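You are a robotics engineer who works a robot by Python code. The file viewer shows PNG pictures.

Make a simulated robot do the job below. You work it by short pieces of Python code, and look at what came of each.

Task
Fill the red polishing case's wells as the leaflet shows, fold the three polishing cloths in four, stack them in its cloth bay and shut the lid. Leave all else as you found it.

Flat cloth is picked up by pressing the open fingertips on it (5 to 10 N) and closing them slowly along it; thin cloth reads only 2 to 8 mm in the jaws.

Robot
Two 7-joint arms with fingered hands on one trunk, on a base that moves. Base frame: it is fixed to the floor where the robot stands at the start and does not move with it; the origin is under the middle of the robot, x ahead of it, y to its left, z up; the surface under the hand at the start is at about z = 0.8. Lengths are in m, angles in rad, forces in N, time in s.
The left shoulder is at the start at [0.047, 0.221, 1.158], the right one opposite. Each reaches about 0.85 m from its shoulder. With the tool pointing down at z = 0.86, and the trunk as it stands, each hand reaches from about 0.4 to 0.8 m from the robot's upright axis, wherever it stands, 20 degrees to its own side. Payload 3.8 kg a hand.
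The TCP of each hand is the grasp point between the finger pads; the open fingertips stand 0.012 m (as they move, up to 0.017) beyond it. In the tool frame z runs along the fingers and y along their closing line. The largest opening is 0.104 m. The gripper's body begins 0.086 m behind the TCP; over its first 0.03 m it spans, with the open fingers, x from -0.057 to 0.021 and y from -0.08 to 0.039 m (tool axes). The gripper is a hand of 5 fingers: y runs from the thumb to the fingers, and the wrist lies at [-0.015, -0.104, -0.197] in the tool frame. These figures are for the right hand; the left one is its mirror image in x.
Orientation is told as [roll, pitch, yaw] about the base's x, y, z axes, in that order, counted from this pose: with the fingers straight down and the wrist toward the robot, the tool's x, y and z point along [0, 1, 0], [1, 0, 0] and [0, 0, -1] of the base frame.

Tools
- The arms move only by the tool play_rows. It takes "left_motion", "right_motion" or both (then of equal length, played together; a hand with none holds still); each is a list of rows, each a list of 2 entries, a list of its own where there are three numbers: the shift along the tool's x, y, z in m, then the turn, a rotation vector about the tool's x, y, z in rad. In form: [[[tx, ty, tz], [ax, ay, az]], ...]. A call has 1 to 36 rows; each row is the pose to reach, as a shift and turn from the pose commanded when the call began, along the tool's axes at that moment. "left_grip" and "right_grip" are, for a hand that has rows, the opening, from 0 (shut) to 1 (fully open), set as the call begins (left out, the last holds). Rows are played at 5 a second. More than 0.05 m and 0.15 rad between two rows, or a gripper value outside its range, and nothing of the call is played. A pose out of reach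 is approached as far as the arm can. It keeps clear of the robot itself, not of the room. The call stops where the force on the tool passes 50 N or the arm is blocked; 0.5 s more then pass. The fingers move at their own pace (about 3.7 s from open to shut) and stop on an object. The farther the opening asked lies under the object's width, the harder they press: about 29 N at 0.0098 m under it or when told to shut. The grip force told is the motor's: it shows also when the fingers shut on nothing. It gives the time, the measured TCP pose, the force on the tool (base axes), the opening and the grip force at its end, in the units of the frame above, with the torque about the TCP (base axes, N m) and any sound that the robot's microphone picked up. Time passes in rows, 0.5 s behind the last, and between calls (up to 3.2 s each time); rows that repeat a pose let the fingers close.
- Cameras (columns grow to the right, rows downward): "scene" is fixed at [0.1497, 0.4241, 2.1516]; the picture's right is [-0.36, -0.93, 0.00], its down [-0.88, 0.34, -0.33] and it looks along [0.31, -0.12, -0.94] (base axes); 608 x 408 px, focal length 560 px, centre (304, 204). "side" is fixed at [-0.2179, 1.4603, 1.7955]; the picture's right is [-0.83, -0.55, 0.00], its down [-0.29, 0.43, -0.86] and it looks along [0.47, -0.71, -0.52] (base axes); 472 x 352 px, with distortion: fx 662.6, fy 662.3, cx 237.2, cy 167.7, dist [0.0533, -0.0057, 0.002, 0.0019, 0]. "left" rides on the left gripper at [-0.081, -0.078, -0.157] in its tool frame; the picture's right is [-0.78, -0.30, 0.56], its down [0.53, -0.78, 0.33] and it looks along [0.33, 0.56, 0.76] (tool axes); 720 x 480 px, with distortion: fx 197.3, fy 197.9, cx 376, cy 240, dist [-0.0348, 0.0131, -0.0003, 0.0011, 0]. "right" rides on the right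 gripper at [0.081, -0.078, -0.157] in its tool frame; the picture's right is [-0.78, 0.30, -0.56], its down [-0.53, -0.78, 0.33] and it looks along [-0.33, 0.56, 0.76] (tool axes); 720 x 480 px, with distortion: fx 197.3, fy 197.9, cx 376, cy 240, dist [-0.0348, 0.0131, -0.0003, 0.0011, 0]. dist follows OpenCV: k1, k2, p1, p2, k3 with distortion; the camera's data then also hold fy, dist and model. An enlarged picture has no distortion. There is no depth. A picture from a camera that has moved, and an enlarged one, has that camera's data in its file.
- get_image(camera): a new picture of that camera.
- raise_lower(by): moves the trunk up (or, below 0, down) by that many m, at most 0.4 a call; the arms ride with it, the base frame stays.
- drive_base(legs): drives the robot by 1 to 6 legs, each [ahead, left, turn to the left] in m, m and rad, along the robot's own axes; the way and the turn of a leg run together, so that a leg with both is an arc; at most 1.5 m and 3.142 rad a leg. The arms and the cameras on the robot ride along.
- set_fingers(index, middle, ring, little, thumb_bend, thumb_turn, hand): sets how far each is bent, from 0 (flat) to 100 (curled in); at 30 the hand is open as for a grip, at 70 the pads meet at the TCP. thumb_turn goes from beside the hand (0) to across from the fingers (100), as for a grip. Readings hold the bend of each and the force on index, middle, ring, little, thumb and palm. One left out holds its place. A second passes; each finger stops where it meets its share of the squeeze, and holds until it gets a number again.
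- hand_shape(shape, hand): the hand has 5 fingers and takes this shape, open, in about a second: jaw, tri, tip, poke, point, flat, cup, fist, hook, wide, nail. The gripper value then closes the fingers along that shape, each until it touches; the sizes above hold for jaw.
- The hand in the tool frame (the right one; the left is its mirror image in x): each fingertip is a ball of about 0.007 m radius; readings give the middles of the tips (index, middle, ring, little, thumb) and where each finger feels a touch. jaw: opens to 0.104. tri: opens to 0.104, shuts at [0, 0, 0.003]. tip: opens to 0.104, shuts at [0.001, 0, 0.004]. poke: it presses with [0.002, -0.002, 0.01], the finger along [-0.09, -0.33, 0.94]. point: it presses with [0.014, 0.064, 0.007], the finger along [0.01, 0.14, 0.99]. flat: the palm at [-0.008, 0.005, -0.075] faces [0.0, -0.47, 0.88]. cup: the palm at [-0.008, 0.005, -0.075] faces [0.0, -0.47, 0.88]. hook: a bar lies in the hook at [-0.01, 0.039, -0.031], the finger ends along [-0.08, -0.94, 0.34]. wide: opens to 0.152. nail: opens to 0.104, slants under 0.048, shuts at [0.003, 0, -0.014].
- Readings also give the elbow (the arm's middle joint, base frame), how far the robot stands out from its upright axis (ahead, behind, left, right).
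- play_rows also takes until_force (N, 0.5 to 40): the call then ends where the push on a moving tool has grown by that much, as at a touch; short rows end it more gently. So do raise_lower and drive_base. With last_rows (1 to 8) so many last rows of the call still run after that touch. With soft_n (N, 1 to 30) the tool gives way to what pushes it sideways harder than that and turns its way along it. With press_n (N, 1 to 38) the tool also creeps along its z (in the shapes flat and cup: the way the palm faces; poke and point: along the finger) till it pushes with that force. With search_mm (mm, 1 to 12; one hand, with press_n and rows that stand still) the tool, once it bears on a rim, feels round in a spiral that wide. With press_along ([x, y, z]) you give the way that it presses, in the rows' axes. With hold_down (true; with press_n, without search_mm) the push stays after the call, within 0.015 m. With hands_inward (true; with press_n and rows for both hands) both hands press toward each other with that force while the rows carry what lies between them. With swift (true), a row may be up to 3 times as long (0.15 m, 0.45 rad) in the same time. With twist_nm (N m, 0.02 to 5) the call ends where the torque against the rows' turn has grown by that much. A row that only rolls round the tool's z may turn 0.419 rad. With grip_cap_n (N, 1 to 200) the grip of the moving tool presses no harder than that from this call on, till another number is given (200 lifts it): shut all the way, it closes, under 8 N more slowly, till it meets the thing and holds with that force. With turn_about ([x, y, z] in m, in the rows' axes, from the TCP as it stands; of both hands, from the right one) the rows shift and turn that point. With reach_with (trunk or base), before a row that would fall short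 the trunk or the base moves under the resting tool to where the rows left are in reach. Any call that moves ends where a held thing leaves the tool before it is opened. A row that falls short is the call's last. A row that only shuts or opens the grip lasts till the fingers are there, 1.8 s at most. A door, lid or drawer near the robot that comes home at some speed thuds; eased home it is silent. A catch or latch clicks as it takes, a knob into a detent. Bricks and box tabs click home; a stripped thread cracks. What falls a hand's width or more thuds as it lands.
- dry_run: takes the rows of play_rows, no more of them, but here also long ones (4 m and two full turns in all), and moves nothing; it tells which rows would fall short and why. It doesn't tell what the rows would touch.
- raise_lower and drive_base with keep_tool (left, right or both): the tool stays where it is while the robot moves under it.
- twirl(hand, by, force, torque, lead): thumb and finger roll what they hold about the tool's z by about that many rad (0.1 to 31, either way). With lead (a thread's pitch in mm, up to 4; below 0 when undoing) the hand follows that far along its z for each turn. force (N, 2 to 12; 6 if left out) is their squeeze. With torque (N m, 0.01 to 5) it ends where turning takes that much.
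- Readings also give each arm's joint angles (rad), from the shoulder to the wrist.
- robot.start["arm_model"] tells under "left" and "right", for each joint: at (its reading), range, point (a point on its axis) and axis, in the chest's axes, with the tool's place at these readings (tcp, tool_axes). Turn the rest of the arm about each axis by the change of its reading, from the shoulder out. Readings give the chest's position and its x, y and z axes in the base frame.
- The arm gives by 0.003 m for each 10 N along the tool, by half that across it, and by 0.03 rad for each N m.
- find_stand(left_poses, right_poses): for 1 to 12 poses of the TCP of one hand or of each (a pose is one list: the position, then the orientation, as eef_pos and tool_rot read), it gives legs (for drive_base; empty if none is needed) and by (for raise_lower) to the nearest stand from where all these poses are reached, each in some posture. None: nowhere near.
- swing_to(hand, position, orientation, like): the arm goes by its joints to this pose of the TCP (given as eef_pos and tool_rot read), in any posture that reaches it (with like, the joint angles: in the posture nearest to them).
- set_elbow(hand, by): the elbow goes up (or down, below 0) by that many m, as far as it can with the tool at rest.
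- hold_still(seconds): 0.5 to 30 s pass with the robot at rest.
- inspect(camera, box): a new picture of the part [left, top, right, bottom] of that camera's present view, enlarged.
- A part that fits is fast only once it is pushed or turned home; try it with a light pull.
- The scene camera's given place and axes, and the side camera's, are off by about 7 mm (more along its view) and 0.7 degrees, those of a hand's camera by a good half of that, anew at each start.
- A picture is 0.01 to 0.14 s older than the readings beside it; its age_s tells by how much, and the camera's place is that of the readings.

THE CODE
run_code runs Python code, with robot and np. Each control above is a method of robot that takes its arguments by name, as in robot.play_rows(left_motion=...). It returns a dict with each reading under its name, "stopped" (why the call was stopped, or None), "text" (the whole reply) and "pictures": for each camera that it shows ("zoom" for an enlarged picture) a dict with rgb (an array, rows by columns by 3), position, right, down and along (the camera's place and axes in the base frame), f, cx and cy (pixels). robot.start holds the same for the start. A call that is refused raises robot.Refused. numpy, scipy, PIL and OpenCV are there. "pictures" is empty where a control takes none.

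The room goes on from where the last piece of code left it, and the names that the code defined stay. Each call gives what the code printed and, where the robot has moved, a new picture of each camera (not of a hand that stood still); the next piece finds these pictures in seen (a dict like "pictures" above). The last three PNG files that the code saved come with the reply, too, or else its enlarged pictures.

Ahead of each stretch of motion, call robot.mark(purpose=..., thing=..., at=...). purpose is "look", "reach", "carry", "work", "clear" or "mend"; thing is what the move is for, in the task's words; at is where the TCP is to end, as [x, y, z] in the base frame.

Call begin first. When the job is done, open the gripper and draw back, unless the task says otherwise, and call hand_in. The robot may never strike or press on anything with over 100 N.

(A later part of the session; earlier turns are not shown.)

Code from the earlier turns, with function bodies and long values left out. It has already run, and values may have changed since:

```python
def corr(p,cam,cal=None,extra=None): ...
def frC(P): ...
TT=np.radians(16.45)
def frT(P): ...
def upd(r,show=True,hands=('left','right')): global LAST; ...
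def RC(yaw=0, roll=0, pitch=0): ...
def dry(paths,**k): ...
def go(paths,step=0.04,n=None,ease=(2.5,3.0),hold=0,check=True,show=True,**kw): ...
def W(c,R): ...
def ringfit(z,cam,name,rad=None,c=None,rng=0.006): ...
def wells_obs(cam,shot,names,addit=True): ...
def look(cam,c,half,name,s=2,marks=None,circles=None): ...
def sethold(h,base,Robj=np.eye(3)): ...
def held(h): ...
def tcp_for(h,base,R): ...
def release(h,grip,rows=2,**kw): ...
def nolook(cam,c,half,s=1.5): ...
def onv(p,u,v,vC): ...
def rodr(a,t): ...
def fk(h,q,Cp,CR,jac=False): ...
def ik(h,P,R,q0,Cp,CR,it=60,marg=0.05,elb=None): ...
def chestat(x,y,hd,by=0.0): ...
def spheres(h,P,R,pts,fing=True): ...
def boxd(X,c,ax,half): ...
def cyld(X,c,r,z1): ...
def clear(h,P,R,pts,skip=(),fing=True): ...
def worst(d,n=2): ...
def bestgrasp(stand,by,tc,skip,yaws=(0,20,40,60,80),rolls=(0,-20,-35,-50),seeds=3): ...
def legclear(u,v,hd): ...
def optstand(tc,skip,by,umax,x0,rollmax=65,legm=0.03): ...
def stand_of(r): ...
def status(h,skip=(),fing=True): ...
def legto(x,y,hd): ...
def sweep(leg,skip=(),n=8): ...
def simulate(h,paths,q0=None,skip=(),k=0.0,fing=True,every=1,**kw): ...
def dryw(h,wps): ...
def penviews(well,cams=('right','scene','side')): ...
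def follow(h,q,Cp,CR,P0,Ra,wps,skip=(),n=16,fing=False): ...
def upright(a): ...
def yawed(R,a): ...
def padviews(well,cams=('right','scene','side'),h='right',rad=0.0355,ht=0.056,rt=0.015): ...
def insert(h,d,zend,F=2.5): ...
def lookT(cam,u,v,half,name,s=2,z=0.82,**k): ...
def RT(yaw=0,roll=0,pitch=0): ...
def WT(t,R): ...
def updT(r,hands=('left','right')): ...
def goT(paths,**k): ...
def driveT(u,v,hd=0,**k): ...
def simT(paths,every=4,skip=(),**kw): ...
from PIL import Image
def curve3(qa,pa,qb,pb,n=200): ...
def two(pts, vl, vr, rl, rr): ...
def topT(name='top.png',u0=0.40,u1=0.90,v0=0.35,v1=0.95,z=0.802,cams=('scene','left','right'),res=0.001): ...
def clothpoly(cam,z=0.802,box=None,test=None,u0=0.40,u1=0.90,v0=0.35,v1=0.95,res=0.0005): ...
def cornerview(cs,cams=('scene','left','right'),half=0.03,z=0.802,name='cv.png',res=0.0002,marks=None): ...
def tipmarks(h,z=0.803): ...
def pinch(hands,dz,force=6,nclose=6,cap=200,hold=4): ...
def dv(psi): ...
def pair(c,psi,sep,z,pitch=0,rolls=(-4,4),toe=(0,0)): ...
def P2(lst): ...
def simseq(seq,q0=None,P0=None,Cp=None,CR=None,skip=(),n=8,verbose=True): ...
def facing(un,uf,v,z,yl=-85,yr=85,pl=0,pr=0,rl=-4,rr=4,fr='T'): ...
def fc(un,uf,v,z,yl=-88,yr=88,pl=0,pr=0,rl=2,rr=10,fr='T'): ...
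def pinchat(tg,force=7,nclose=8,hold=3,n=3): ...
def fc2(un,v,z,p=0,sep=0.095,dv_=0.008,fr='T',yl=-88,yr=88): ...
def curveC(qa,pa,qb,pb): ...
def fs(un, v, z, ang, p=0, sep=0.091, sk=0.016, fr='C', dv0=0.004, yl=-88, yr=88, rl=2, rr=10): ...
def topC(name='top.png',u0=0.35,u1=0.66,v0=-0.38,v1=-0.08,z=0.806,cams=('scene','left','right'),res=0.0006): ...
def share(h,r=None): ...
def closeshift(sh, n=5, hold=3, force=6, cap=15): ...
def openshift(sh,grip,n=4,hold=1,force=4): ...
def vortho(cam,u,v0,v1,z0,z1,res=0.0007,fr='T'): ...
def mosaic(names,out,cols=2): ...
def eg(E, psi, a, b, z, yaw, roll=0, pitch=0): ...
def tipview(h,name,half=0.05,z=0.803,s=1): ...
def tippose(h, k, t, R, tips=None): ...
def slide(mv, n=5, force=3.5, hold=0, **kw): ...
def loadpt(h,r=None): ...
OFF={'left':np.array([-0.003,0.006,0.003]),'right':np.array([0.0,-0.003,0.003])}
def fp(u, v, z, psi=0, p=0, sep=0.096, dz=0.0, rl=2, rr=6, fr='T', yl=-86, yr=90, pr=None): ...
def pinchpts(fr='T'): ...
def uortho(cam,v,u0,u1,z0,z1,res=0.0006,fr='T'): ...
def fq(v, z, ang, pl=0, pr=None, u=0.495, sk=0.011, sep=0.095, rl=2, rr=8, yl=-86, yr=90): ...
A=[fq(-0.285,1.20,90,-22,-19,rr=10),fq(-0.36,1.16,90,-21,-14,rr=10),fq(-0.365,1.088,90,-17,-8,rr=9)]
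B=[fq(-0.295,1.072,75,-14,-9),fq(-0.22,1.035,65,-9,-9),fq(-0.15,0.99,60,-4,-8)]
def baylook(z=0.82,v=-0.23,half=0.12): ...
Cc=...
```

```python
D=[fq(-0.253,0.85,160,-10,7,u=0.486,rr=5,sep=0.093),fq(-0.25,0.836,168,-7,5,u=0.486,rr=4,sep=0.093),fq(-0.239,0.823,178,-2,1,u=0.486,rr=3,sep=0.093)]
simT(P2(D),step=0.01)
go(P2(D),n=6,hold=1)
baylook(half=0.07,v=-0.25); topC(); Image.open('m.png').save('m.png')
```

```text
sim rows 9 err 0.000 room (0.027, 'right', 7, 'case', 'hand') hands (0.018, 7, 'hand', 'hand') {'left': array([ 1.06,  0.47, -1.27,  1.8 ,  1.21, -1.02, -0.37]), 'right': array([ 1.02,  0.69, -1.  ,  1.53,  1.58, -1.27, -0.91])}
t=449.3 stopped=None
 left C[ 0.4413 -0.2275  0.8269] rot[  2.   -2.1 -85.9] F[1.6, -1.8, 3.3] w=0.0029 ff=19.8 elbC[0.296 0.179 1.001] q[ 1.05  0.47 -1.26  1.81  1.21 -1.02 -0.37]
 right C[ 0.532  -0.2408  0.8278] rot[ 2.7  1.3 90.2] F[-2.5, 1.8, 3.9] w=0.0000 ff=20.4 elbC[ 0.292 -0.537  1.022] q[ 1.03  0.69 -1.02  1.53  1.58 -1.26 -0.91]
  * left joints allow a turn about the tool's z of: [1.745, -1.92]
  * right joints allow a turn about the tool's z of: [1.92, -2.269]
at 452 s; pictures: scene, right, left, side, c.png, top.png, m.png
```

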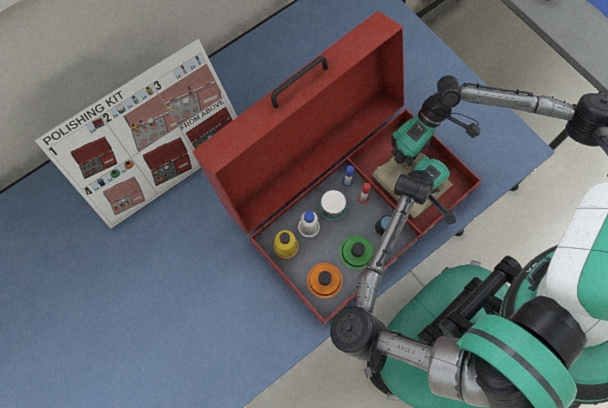

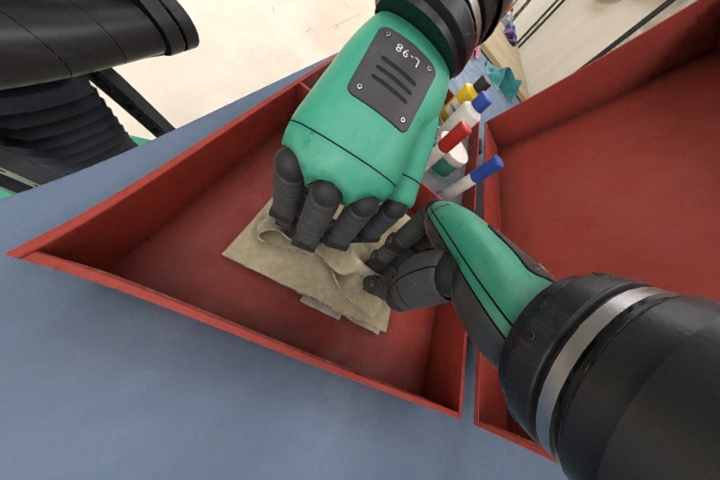

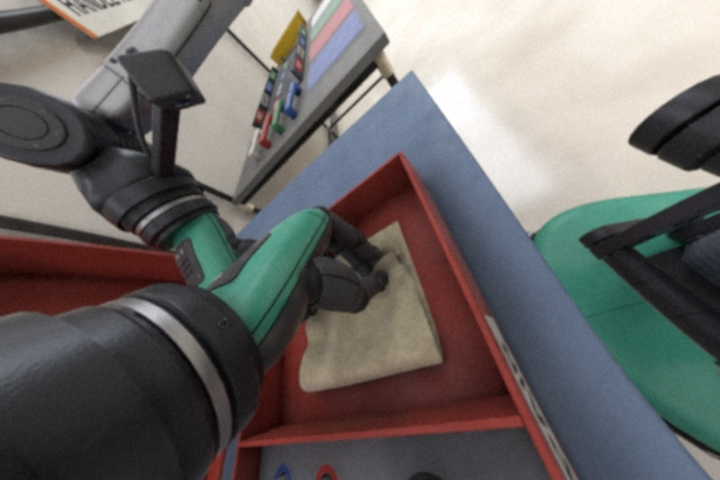

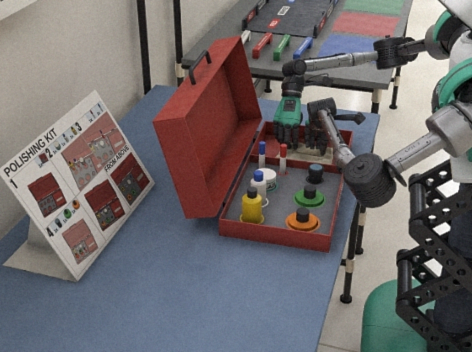

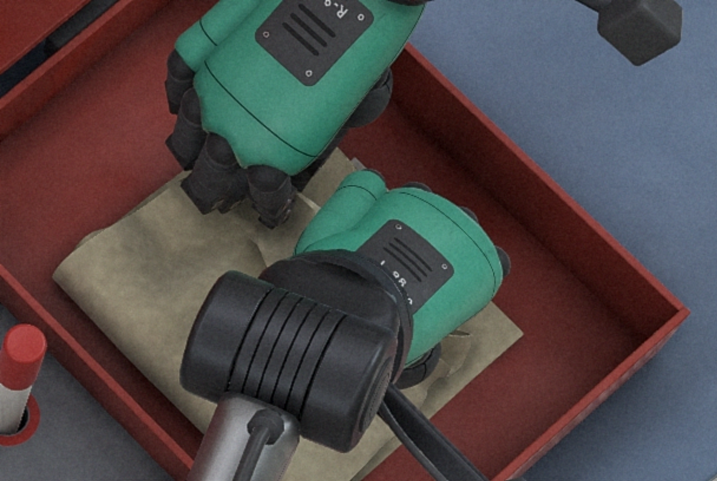

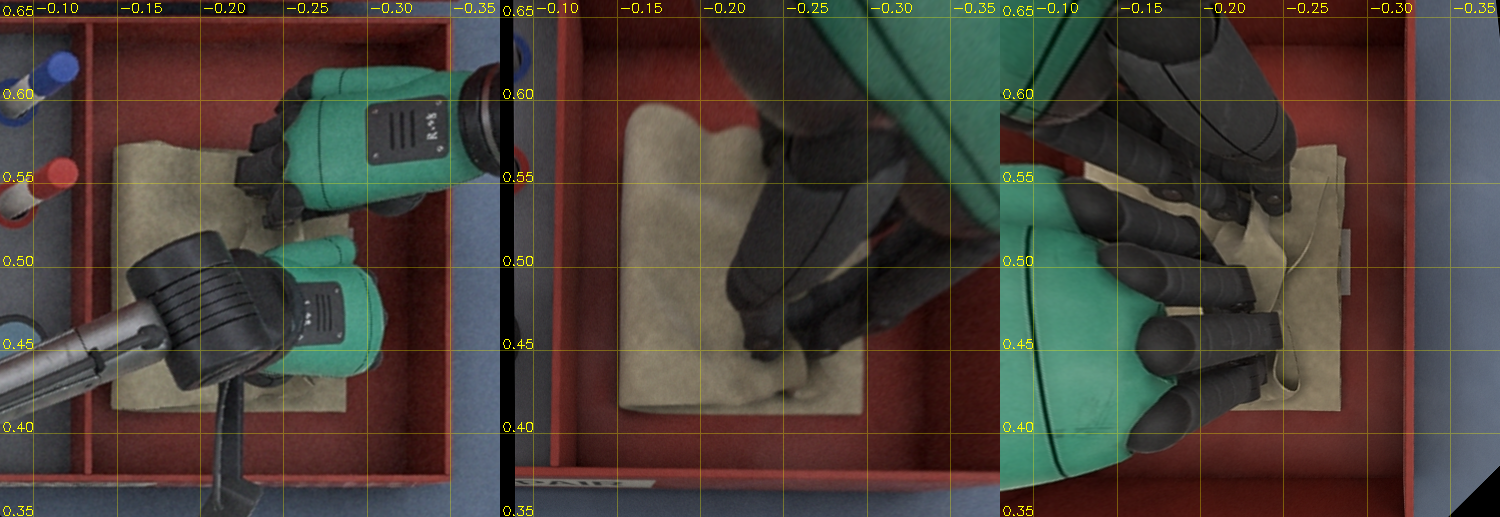

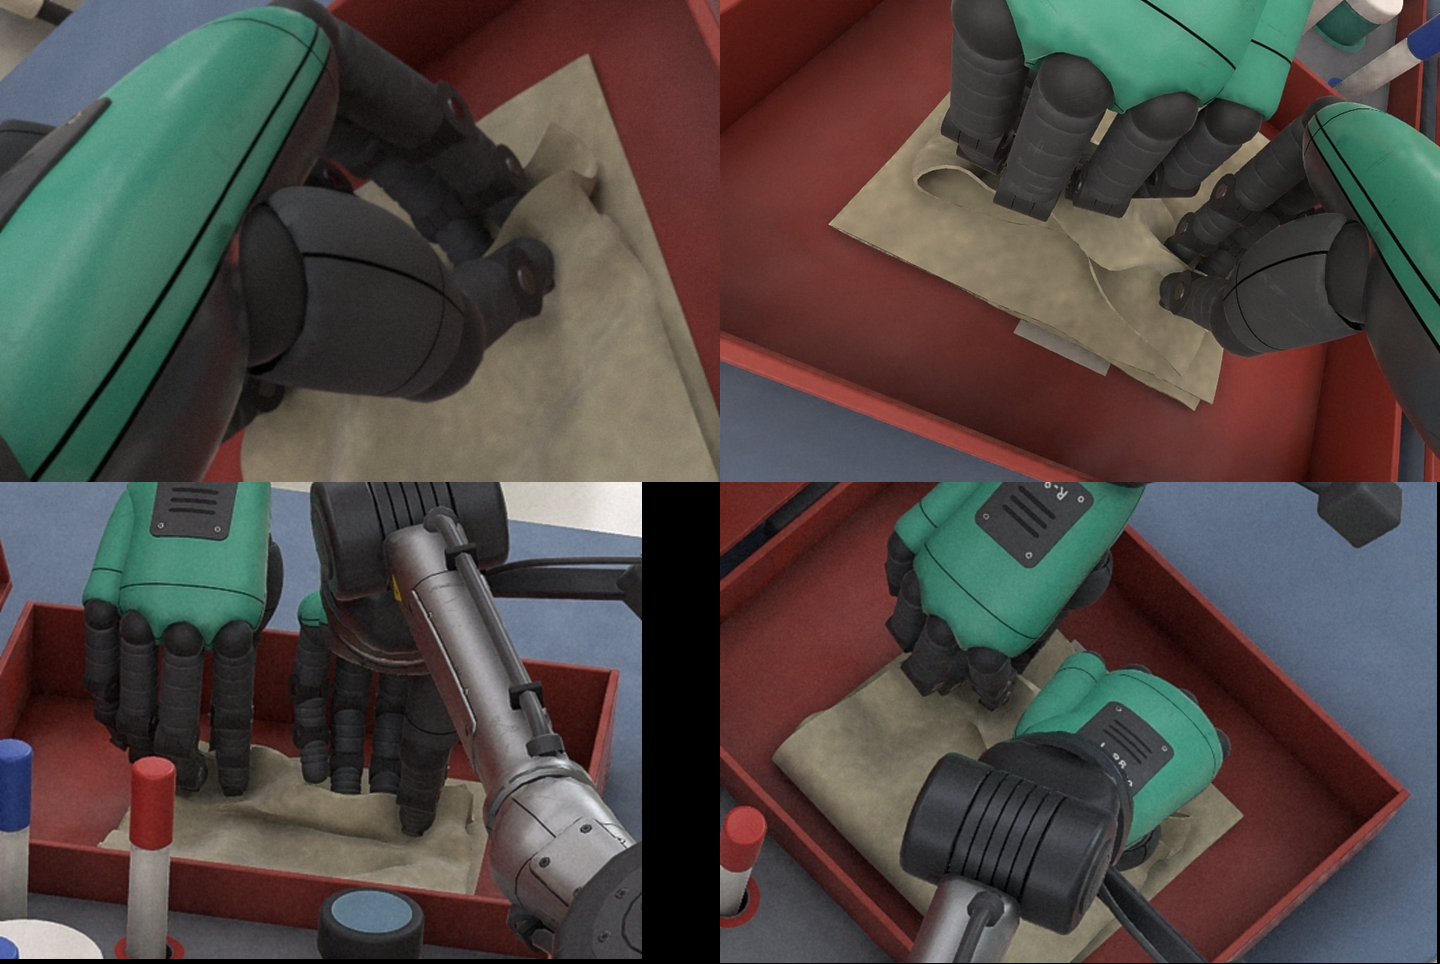

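```python
robot.mark(purpose='clear',thing='beige polishing cloth',at=frC([0.532,-0.253,0.828]).tolist())
def relrows(s,n=5,hold=1,dz=0.001): 
    rows=[[[0,s*(i+1)/n,dz*(i+1)/n],[0,0,0]] for i in range(n)]; return rows+[rows[-1]]*hold
upd(robot.play_rows(left_motion=relrows(0.018),right_motion=relrows(-0.012),left_grip=0.33,right_grip=0.33))
baylook(half=0.07,v=-0.25); topC(); Image.open('m.png').save('m.png')
```

```text
t=453.6 stopped=None
 left C[ 0.4423 -0.2446  0.8252] rot[  1.9  -2.  -85.8] F[-0.3, 0.4, 0.9] w=0.0298 ff=3.3 elbC[0.302 0.164 0.998] q[ 1.06  0.41 -1.27  1.77  1.18 -1.02 -0.35]
 right C[ 0.5328 -0.2542  0.8253] rot[ 2.7  1.3 90.2] F[-0.3, 0.3, 0.3] w=0.0355 ff=0.1 elbC[ 0.288 -0.543  1.022] q[ 1.02  0.72 -1.01  1.53  1.6  -1.26 -0.94]
  * left joints allow a turn about the tool's z of: [1.745, -2.094]
  * right joints allow a turn about the tool's z of: [1.92, -2.269]
at 454 s; pictures: scene, right, left, side, c.png, top.png, m.png
```

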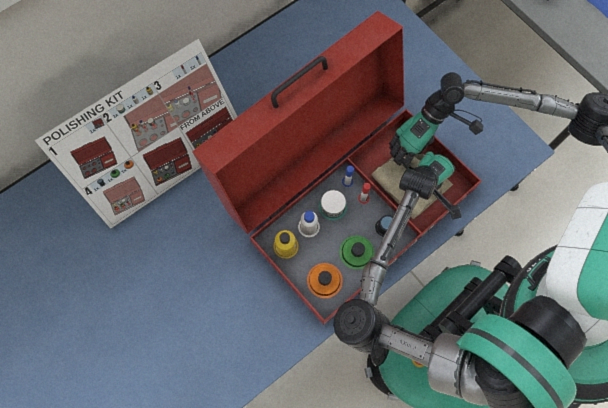

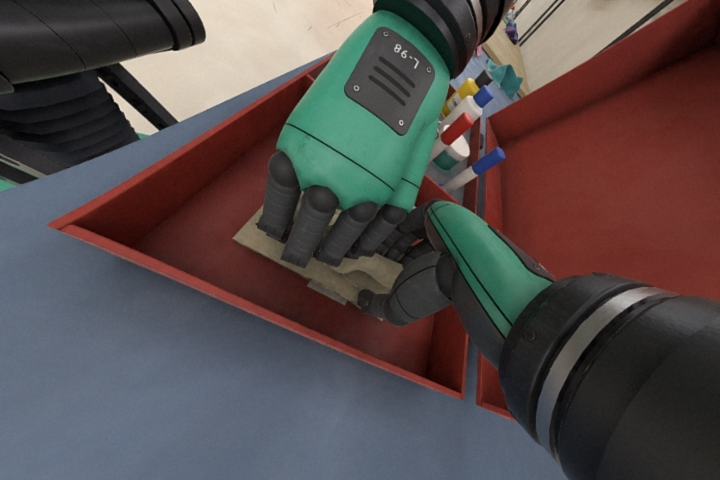

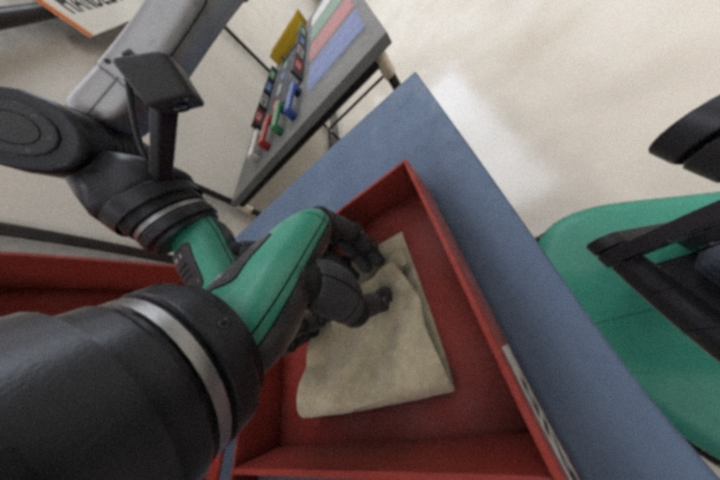

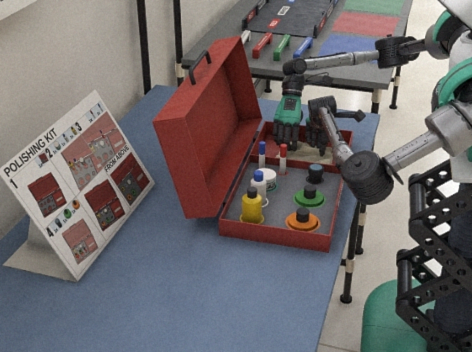

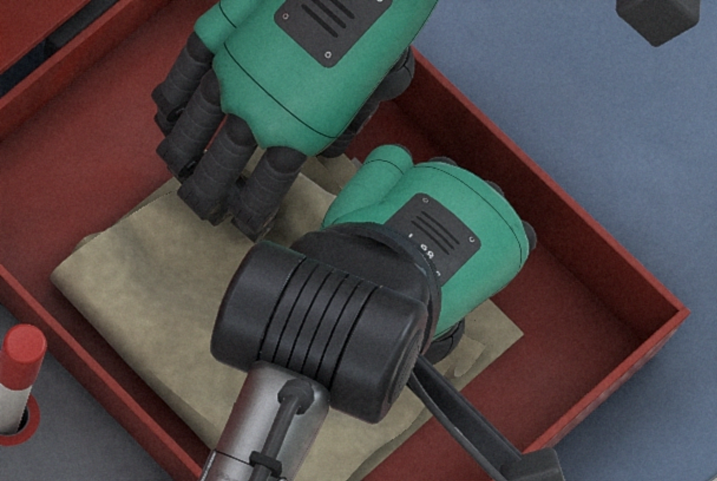

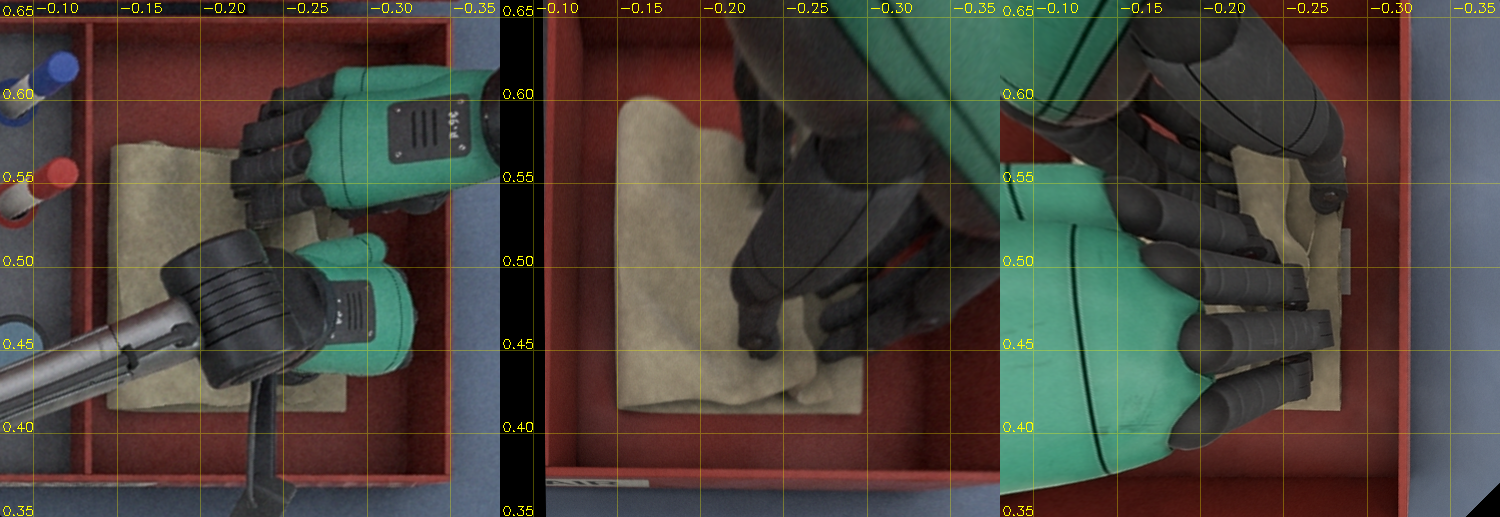

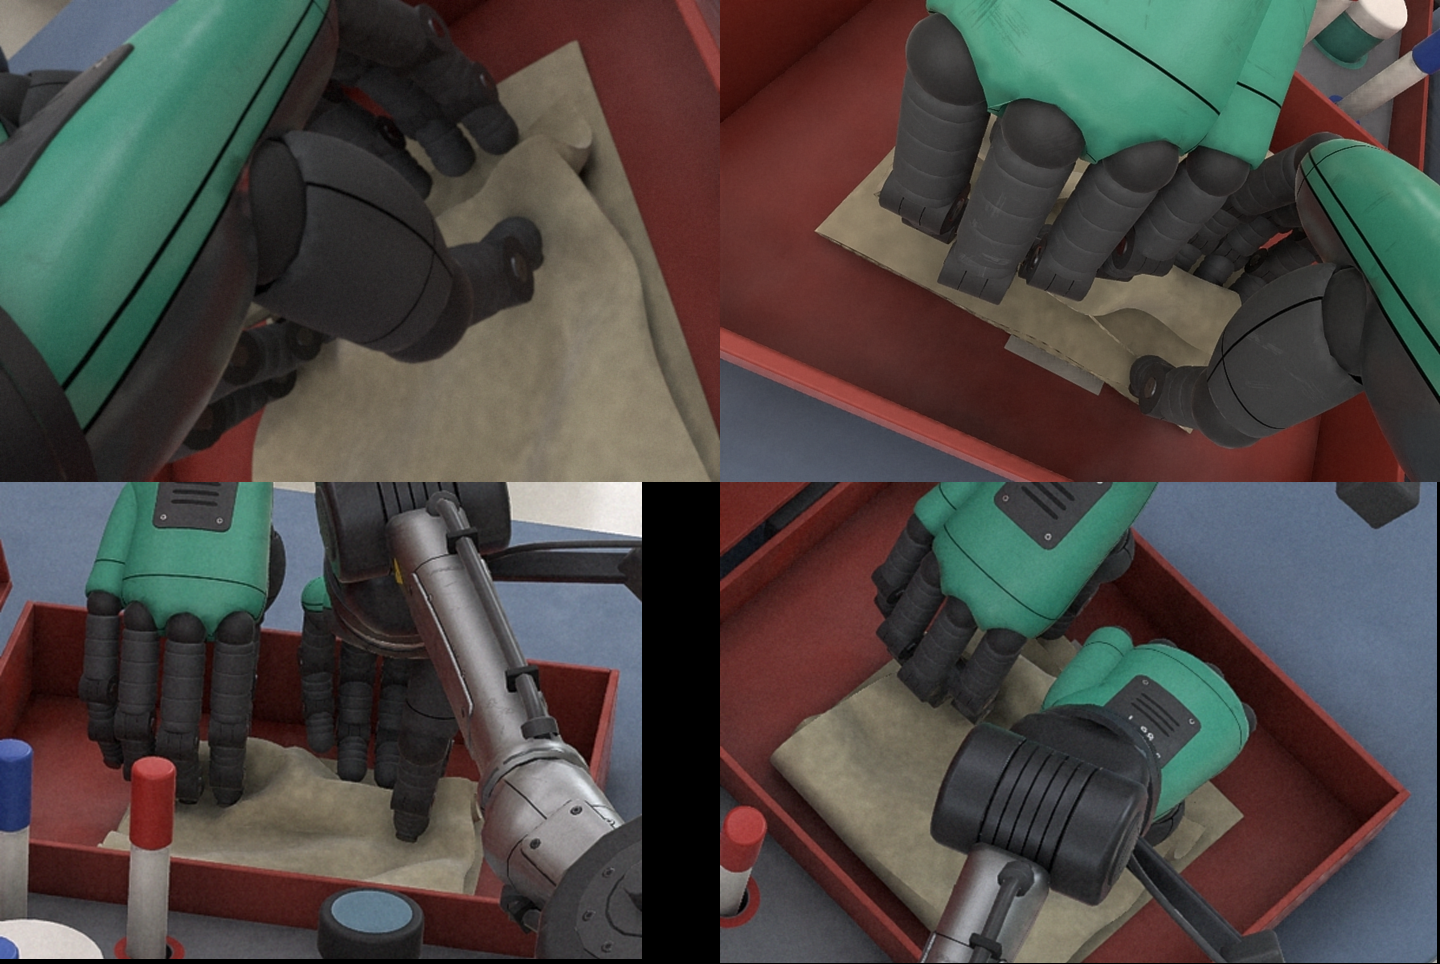

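```python
Lp=[W([0.442,-0.243,0.86],RC(-85,2,-2)),W([0.445,-0.19,0.93],RC(-70,0,-3)),W([0.46,-0.11,0.99],RC(-45,-3,-5))]
Rp=[W([0.533,-0.255,0.86],RC(89,3,1)),W([0.525,-0.285,0.93],RC(70,4,-2)),W([0.50,-0.335,0.99],RC(40,4,-5))]
simT({'left':Lp,'right':Rp})
go({'left':Lp,'right':Rp})
baylook(half=0.09,v=-0.22); topC(res=0.0005,z=0.81); Image.open('m.png').save('m.png')
```

```text
sim rows 11 err 0.000 room (0.034, 'left', 0, 'case', 'hand') hands (0.015, 3, 'fing', 'fing') {'left': array([ 1.15,  0.84, -0.94,  2.24,  1.13, -1.25,  0.45]), 'right': array([ 1.01,  1.3 , -0.77,  2.17,  1.47, -1.03,  0.15])}
t=456.6 stopped=None
 left C[ 0.461  -0.1098  0.9901] rot[ -2.9  -4.9 -44.8] F[-0.1, 0.1, 0.2] w=0.0346 ff=0.0 elbC[0.262 0.274 1.066] q[ 1.18  0.85 -0.96  2.24  1.15 -1.25  0.46]
 right C[ 0.5002 -0.3351  0.9898] rot[ 3.9 -5.  39.5] F[-0.1, 0.2, 0.1] w=0.0355 ff=0.1 elbC[ 0.184 -0.65   1.112] q[ 1.01  1.31 -0.77  2.18  1.46 -1.04  0.16]
  * left joints allow a turn about the tool's z of: [3.491, -2.443]
  * right joints allow a turn about the tool's z of: [2.618, -3.142]
at 457 s; pictures: scene, right, left, side, c.png, top.png, m.png
```

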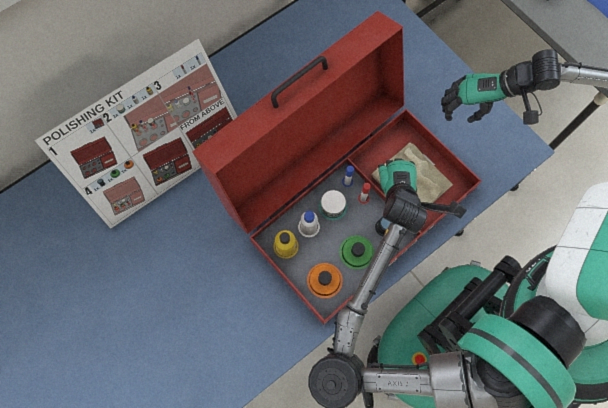

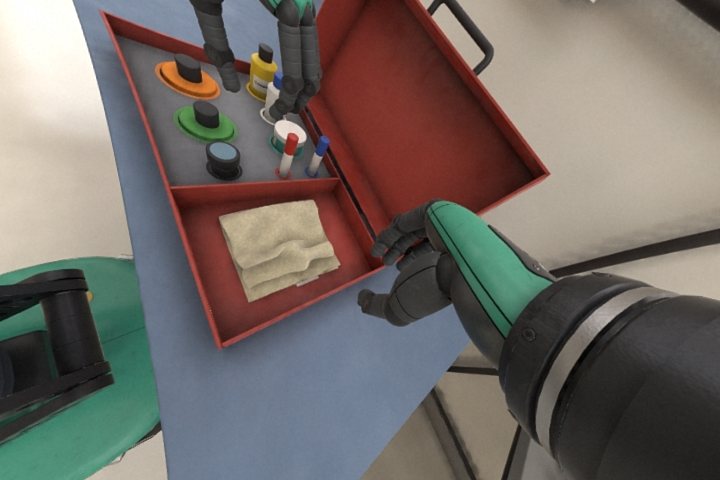

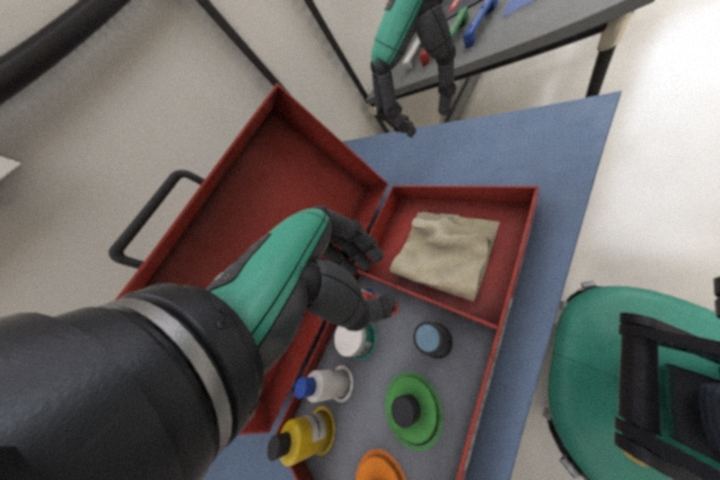

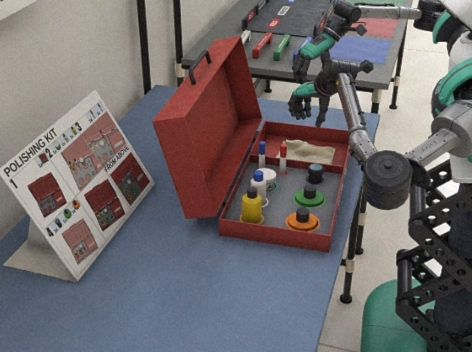

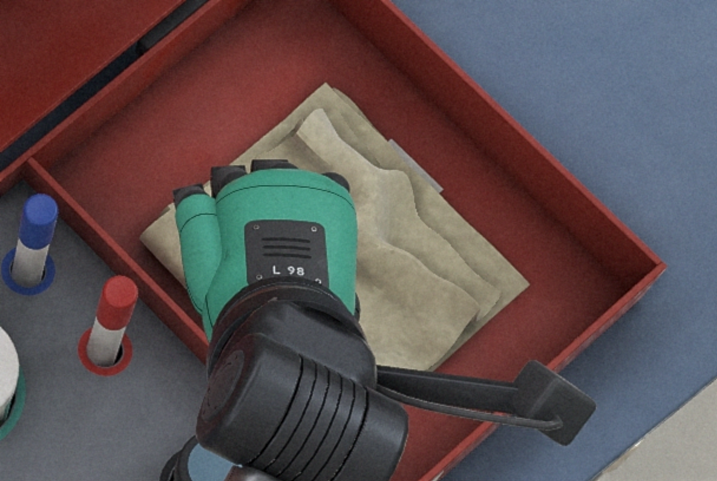

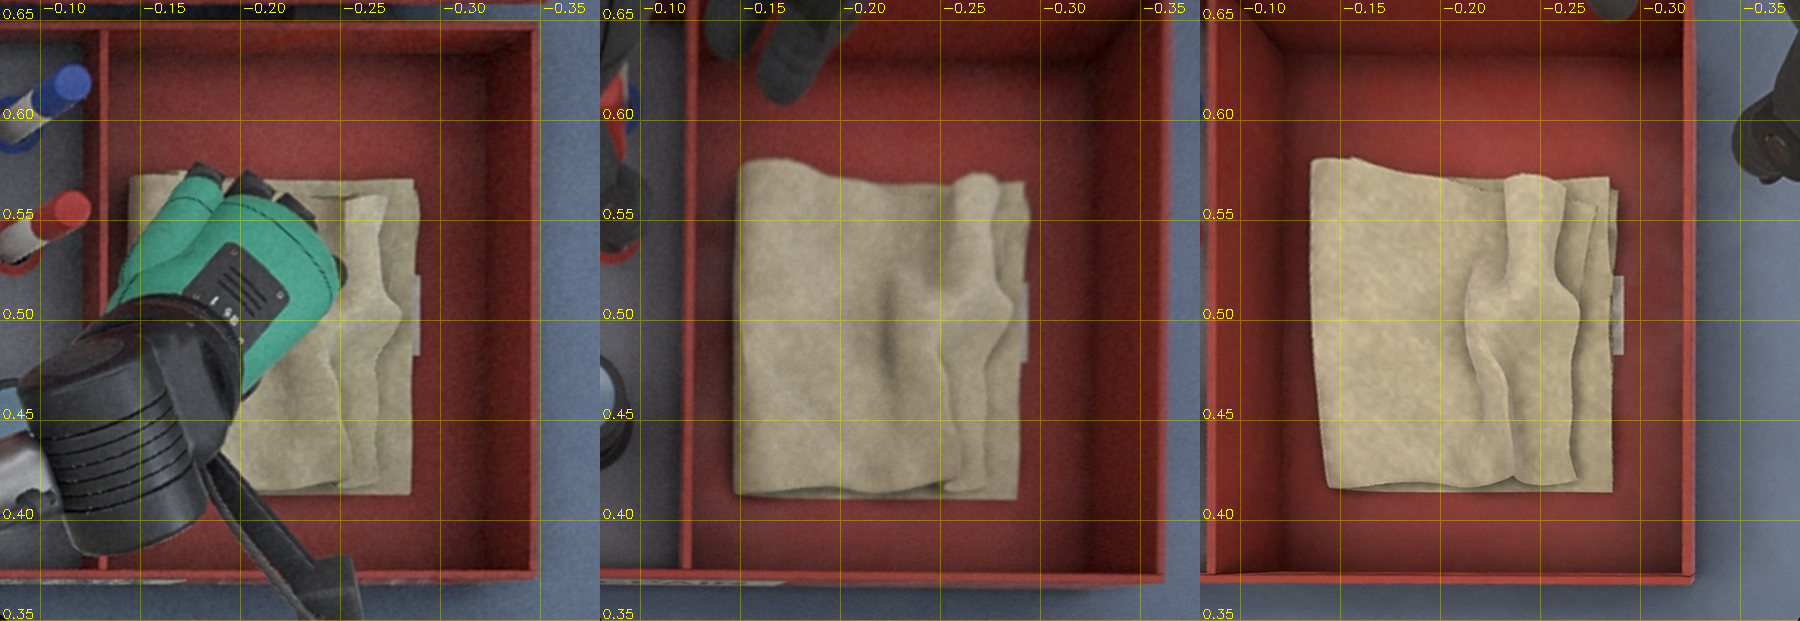

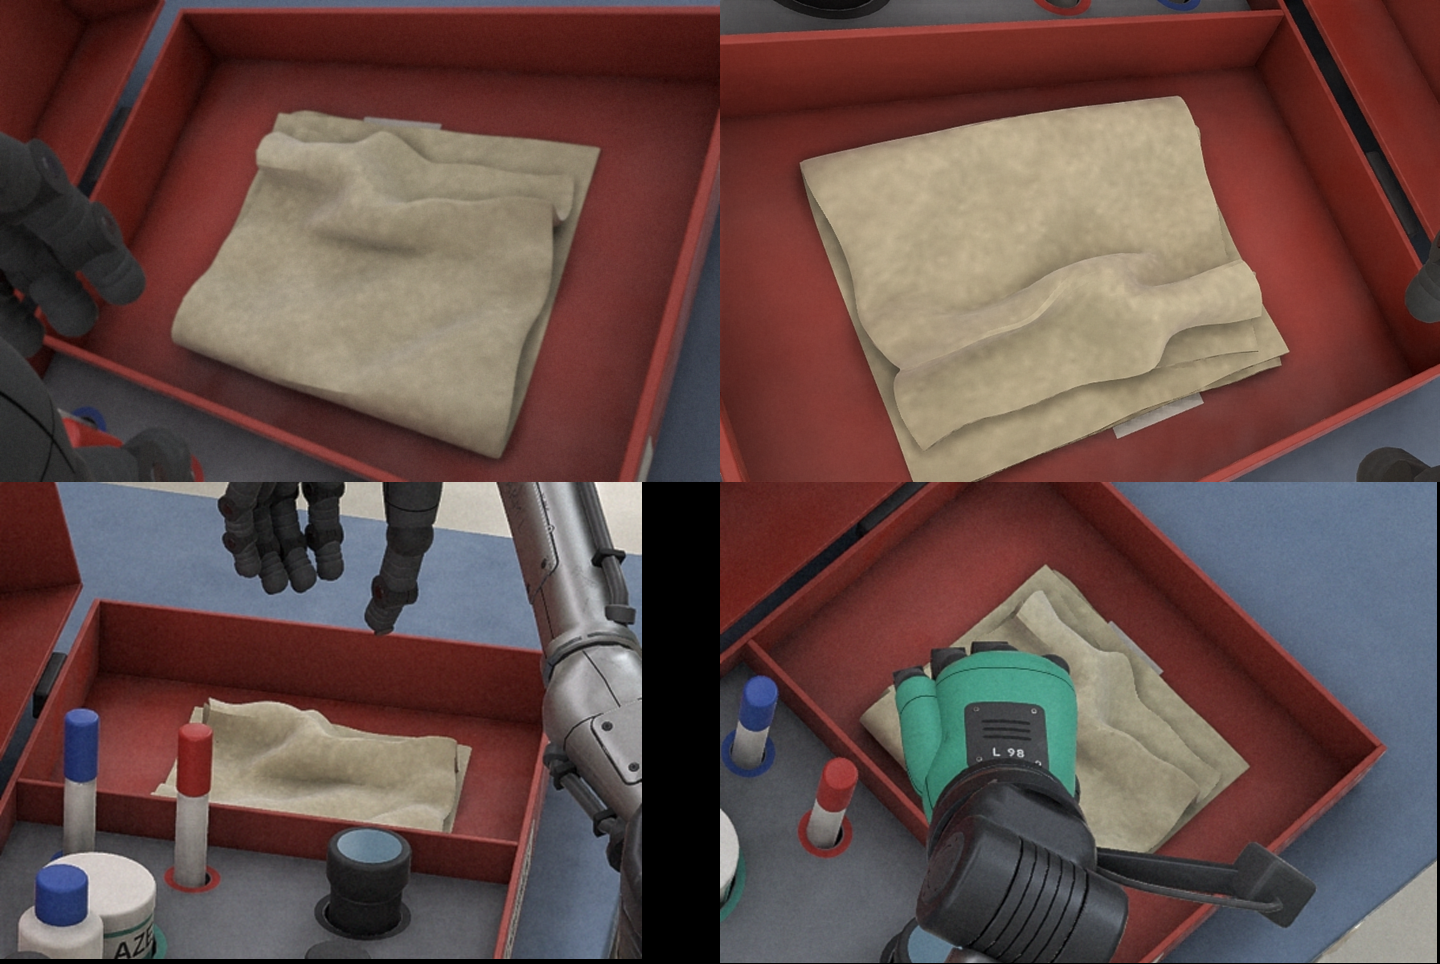

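```python
b=frT([0.03,0.97,0]); leg=legto(b[0],b[1],TT); print(leg); sweep(leg,n=10)
```

```text
[0.027869074093680654, 1.129416005965659, -0.07889333804693277]
0.10 [ 0.041 -0.047] leg 0.227 [('left', array([ 0.46, -0.  ,  0.99]), [('penR', 0.112, 'fing'), ('bw', 0.113, 'fing')]), ('right', array([ 0.5 , -0.23,  0.99]), [('lid', 0.128, 'fing'), ('penR', 0.144, 'fing')])]
0.20 [0.036 0.066] leg 0.330 [('left', array([0.46, 0.11, 0.99]), [('by', 0.102, 'fing'), ('bw', 0.109, 'fing')]), ('right', array([ 0.5 , -0.12,  0.99]), [('penR', 0.096, 'fing'), ('penB', 0.108, 'fing')])]
0.30 [0.032 0.179] leg 0.436 [('left', array([0.46, 0.22, 0.99]), [('by', 0.113, 'fing'), ('bw', 0.149, 'fing')]), ('right', array([ 0.5 , -0.01,  0.99]), [('penR', 0.1, 'fing'), ('bw', 0.107, 'fing')])]
0.40 [0.029 0.292] leg 0.544 [('left', array([0.47, 0.33, 0.99]), [('by', 0.168, 'fing'), ('case', 0.188, 'fing')]), ('right', array([0.5 , 0.1 , 0.99]), [('bw', 0.093, 'fing'), ('by', 0.097, 'fing')])]
0.50 [0.027 0.405] leg 0.652 [('left', array([0.47, 0.44, 0.99]), [('table', 0.204, 'thumb'), ('by', 0.256, 'fing')]), ('right', array([0.5 , 0.21, 0.99]), [('by', 0.095, 'fing'), ('lid', 0.125, 'fing')])]
0.60 [0.026 0.518] leg 0.762 [('left', array([0.48, 0.55, 0.99]), [('table', 0.204, 'thumb'), ('lid', 0.348, 'fing')]), ('right', array([0.51, 0.32, 0.99]), [('by', 0.151, 'fing'), ('lid', 0.153, 'fing')])]
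0.70 [0.026 0.631] leg 0.871 [('left', array([0.48, 0.66, 0.99]), [('table', 0.204, 'thumb'), ('lid', 0.444, 'fing')]), ('right', array([0.51, 0.43, 0.99]), [('table', 0.203, 'thumb'), ('lid', 0.229, 'fing')])]
0.80 [0.026 0.744] leg 0.981 [('left', array([0.49, 0.77, 0.99]), [('table', 0.204, 'thumb'), ('lid', 0.545, 'fing')]), ('right', array([0.51, 0.54, 0.99]), [('table', 0.203, 'thumb'), ('case', 0.268, 'elbow')])]
0.90 [0.028 0.857] leg 1.091 [('left', array([0.5 , 0.88, 0.99]), [('table', 0.204, 'thumb'), ('wall', 0.646, 'fing')]), ('right', array([0.52, 0.65, 0.99]), [('table', 0.203, 'thumb'), ('case', 0.298, 'elbow')])]
1.00 [0.03 0.97] leg 1.202 [('left', array([0.5 , 0.98, 0.99]), [('table', 0.204, 'thumb'), ('wall', 0.644, 'fing')]), ('right', array([0.53, 0.76, 0.99]), [('table', 0.203, 'thumb'), ('case', 0.357, 'elbow')])]
at 457 s; pictures: none, as the robot has not moved
```

```python
robot.mark(purpose='reach',thing='pink polishing cloth',at=frT([0.49,0.98,0.99]).tolist())
driveT(0.03,0.97)
topT('top.png',0.36,0.98,0.82,1.24,res=0.0008,cams=('left','right'),z=0.805)
qa=corr(lookT('left',0.52,1.0,0.12,'l.png',s=1.4,z=0.81),'left'); qb=corr(lookT('right',0.52,1.0,0.12,'r.png',s=1.4,z=0.81),'right')
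```

```text
t=462.8 stopped=None
 left T[0.4522 1.031  0.9898] rot[ -3.   -4.9 -46.5] F[-0.3  0.5  0.3] w=0.0346 ff=0.1 [0.0, 0.1, 0.0, 0.0, 0.1, 0.0] elb[0.26 1.42 1.07] q[ 1.18  0.84 -0.96  2.24  1.15 -1.25  0.46]
 right T[0.4848 0.8052 0.9897] rot[ 3.9 -4.9 38. ] F[-0.1  0.3  0. ] w=0.0355 ff=0.0 [0.0, 0.0, 0.0, 0.0, 0.0, 0.0] elb[0.16 0.5  1.11] q[ 1.01  1.3  -0.77  2.18  1.46 -1.04  0.16]
base [0.0226 0.9951] -0.34988595682386664
at 463 s; pictures: scene, right, left, side, top.png, l.png, r.png
```

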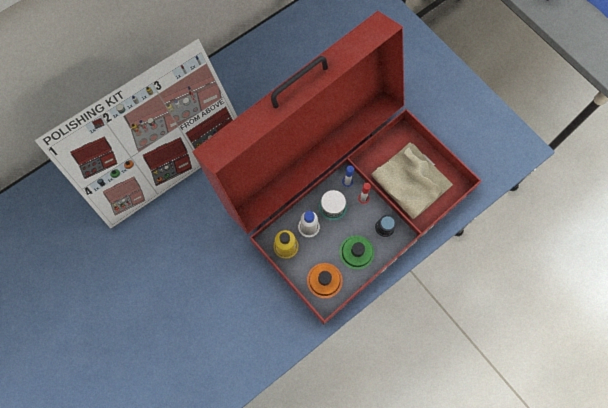

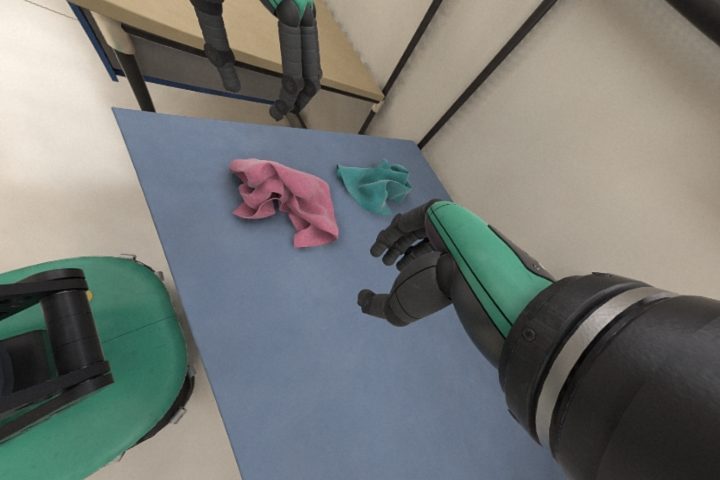

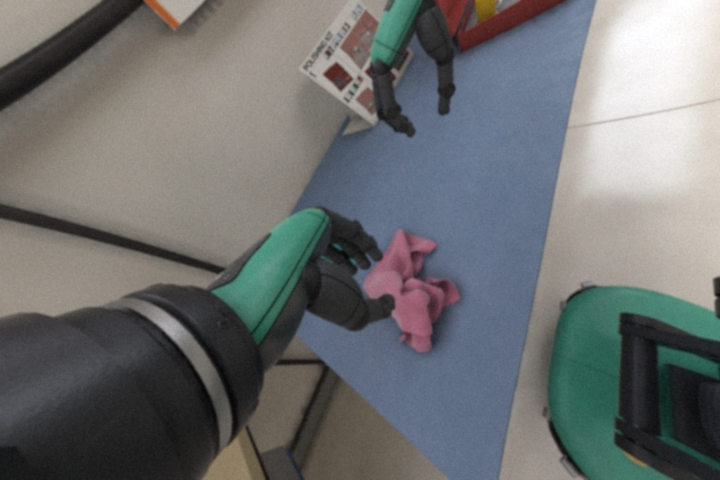

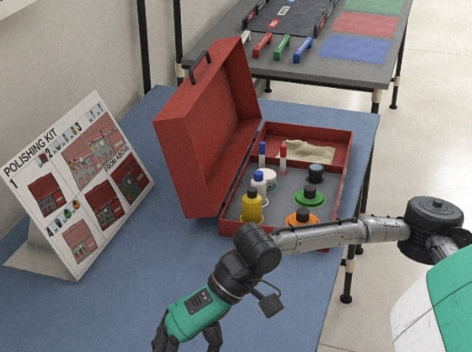

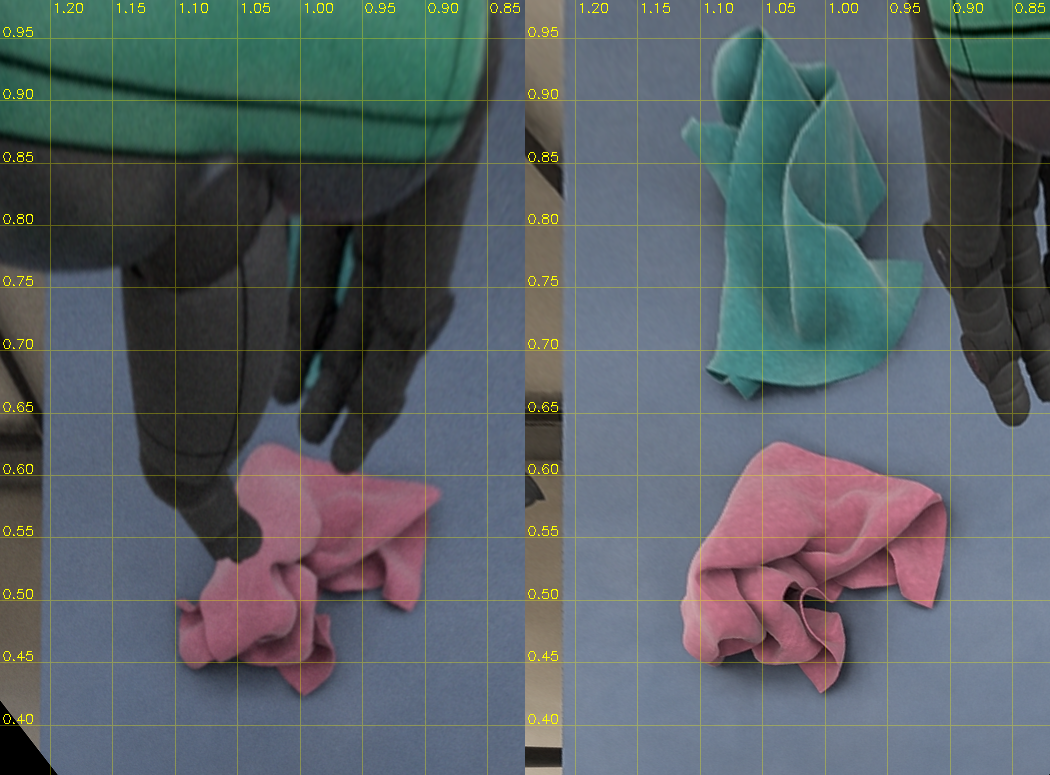

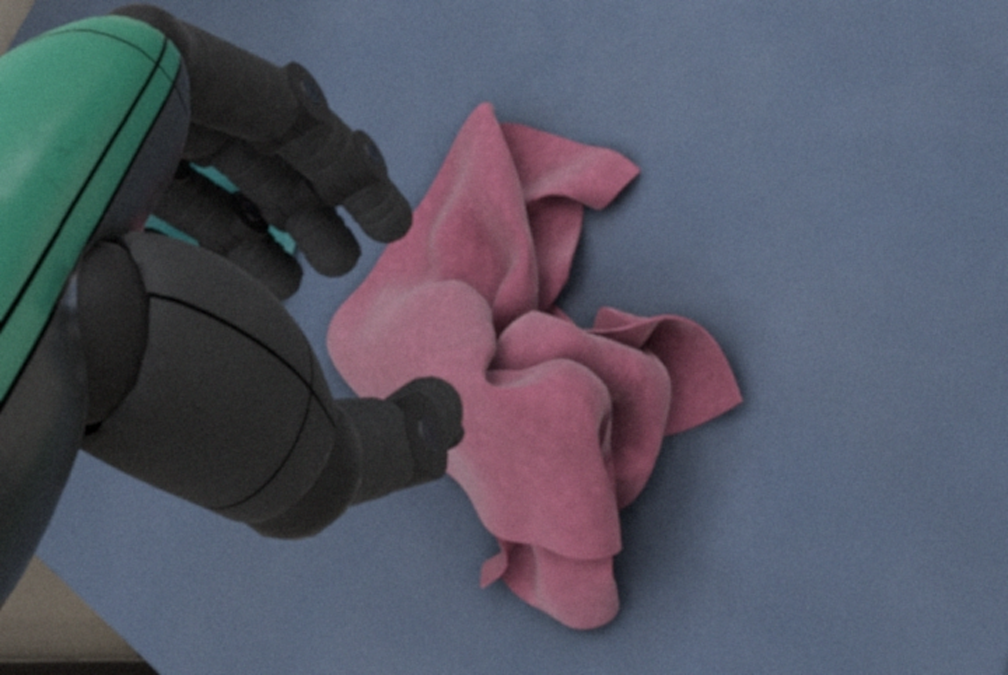

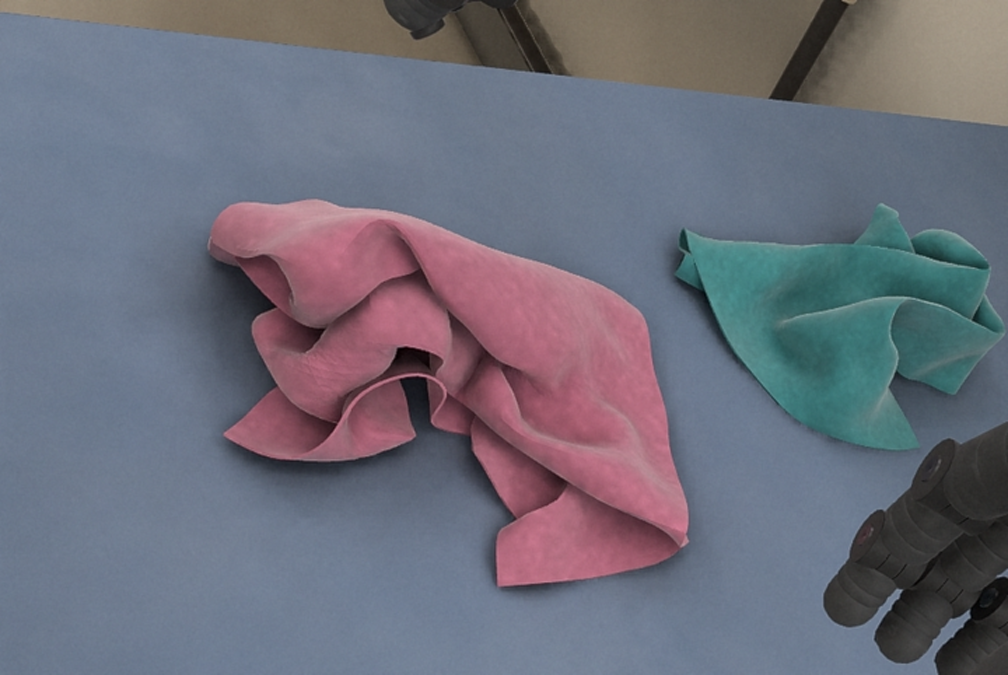

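```python
qa=corr(lookT('left',0.49,0.97,0.065,'l.png',s=1.9,z=0.81),'left'); qb=corr(lookT('right',0.49,0.97,0.065,'r.png',s=1.9,z=0.81),'right')
qb2=corr(lookT('right',0.79,1.02,0.14,'r2.png',s=1.9,z=0.81),'right')
```

```text
at 463 s; pictures: l.png, r.png, r2.png
```

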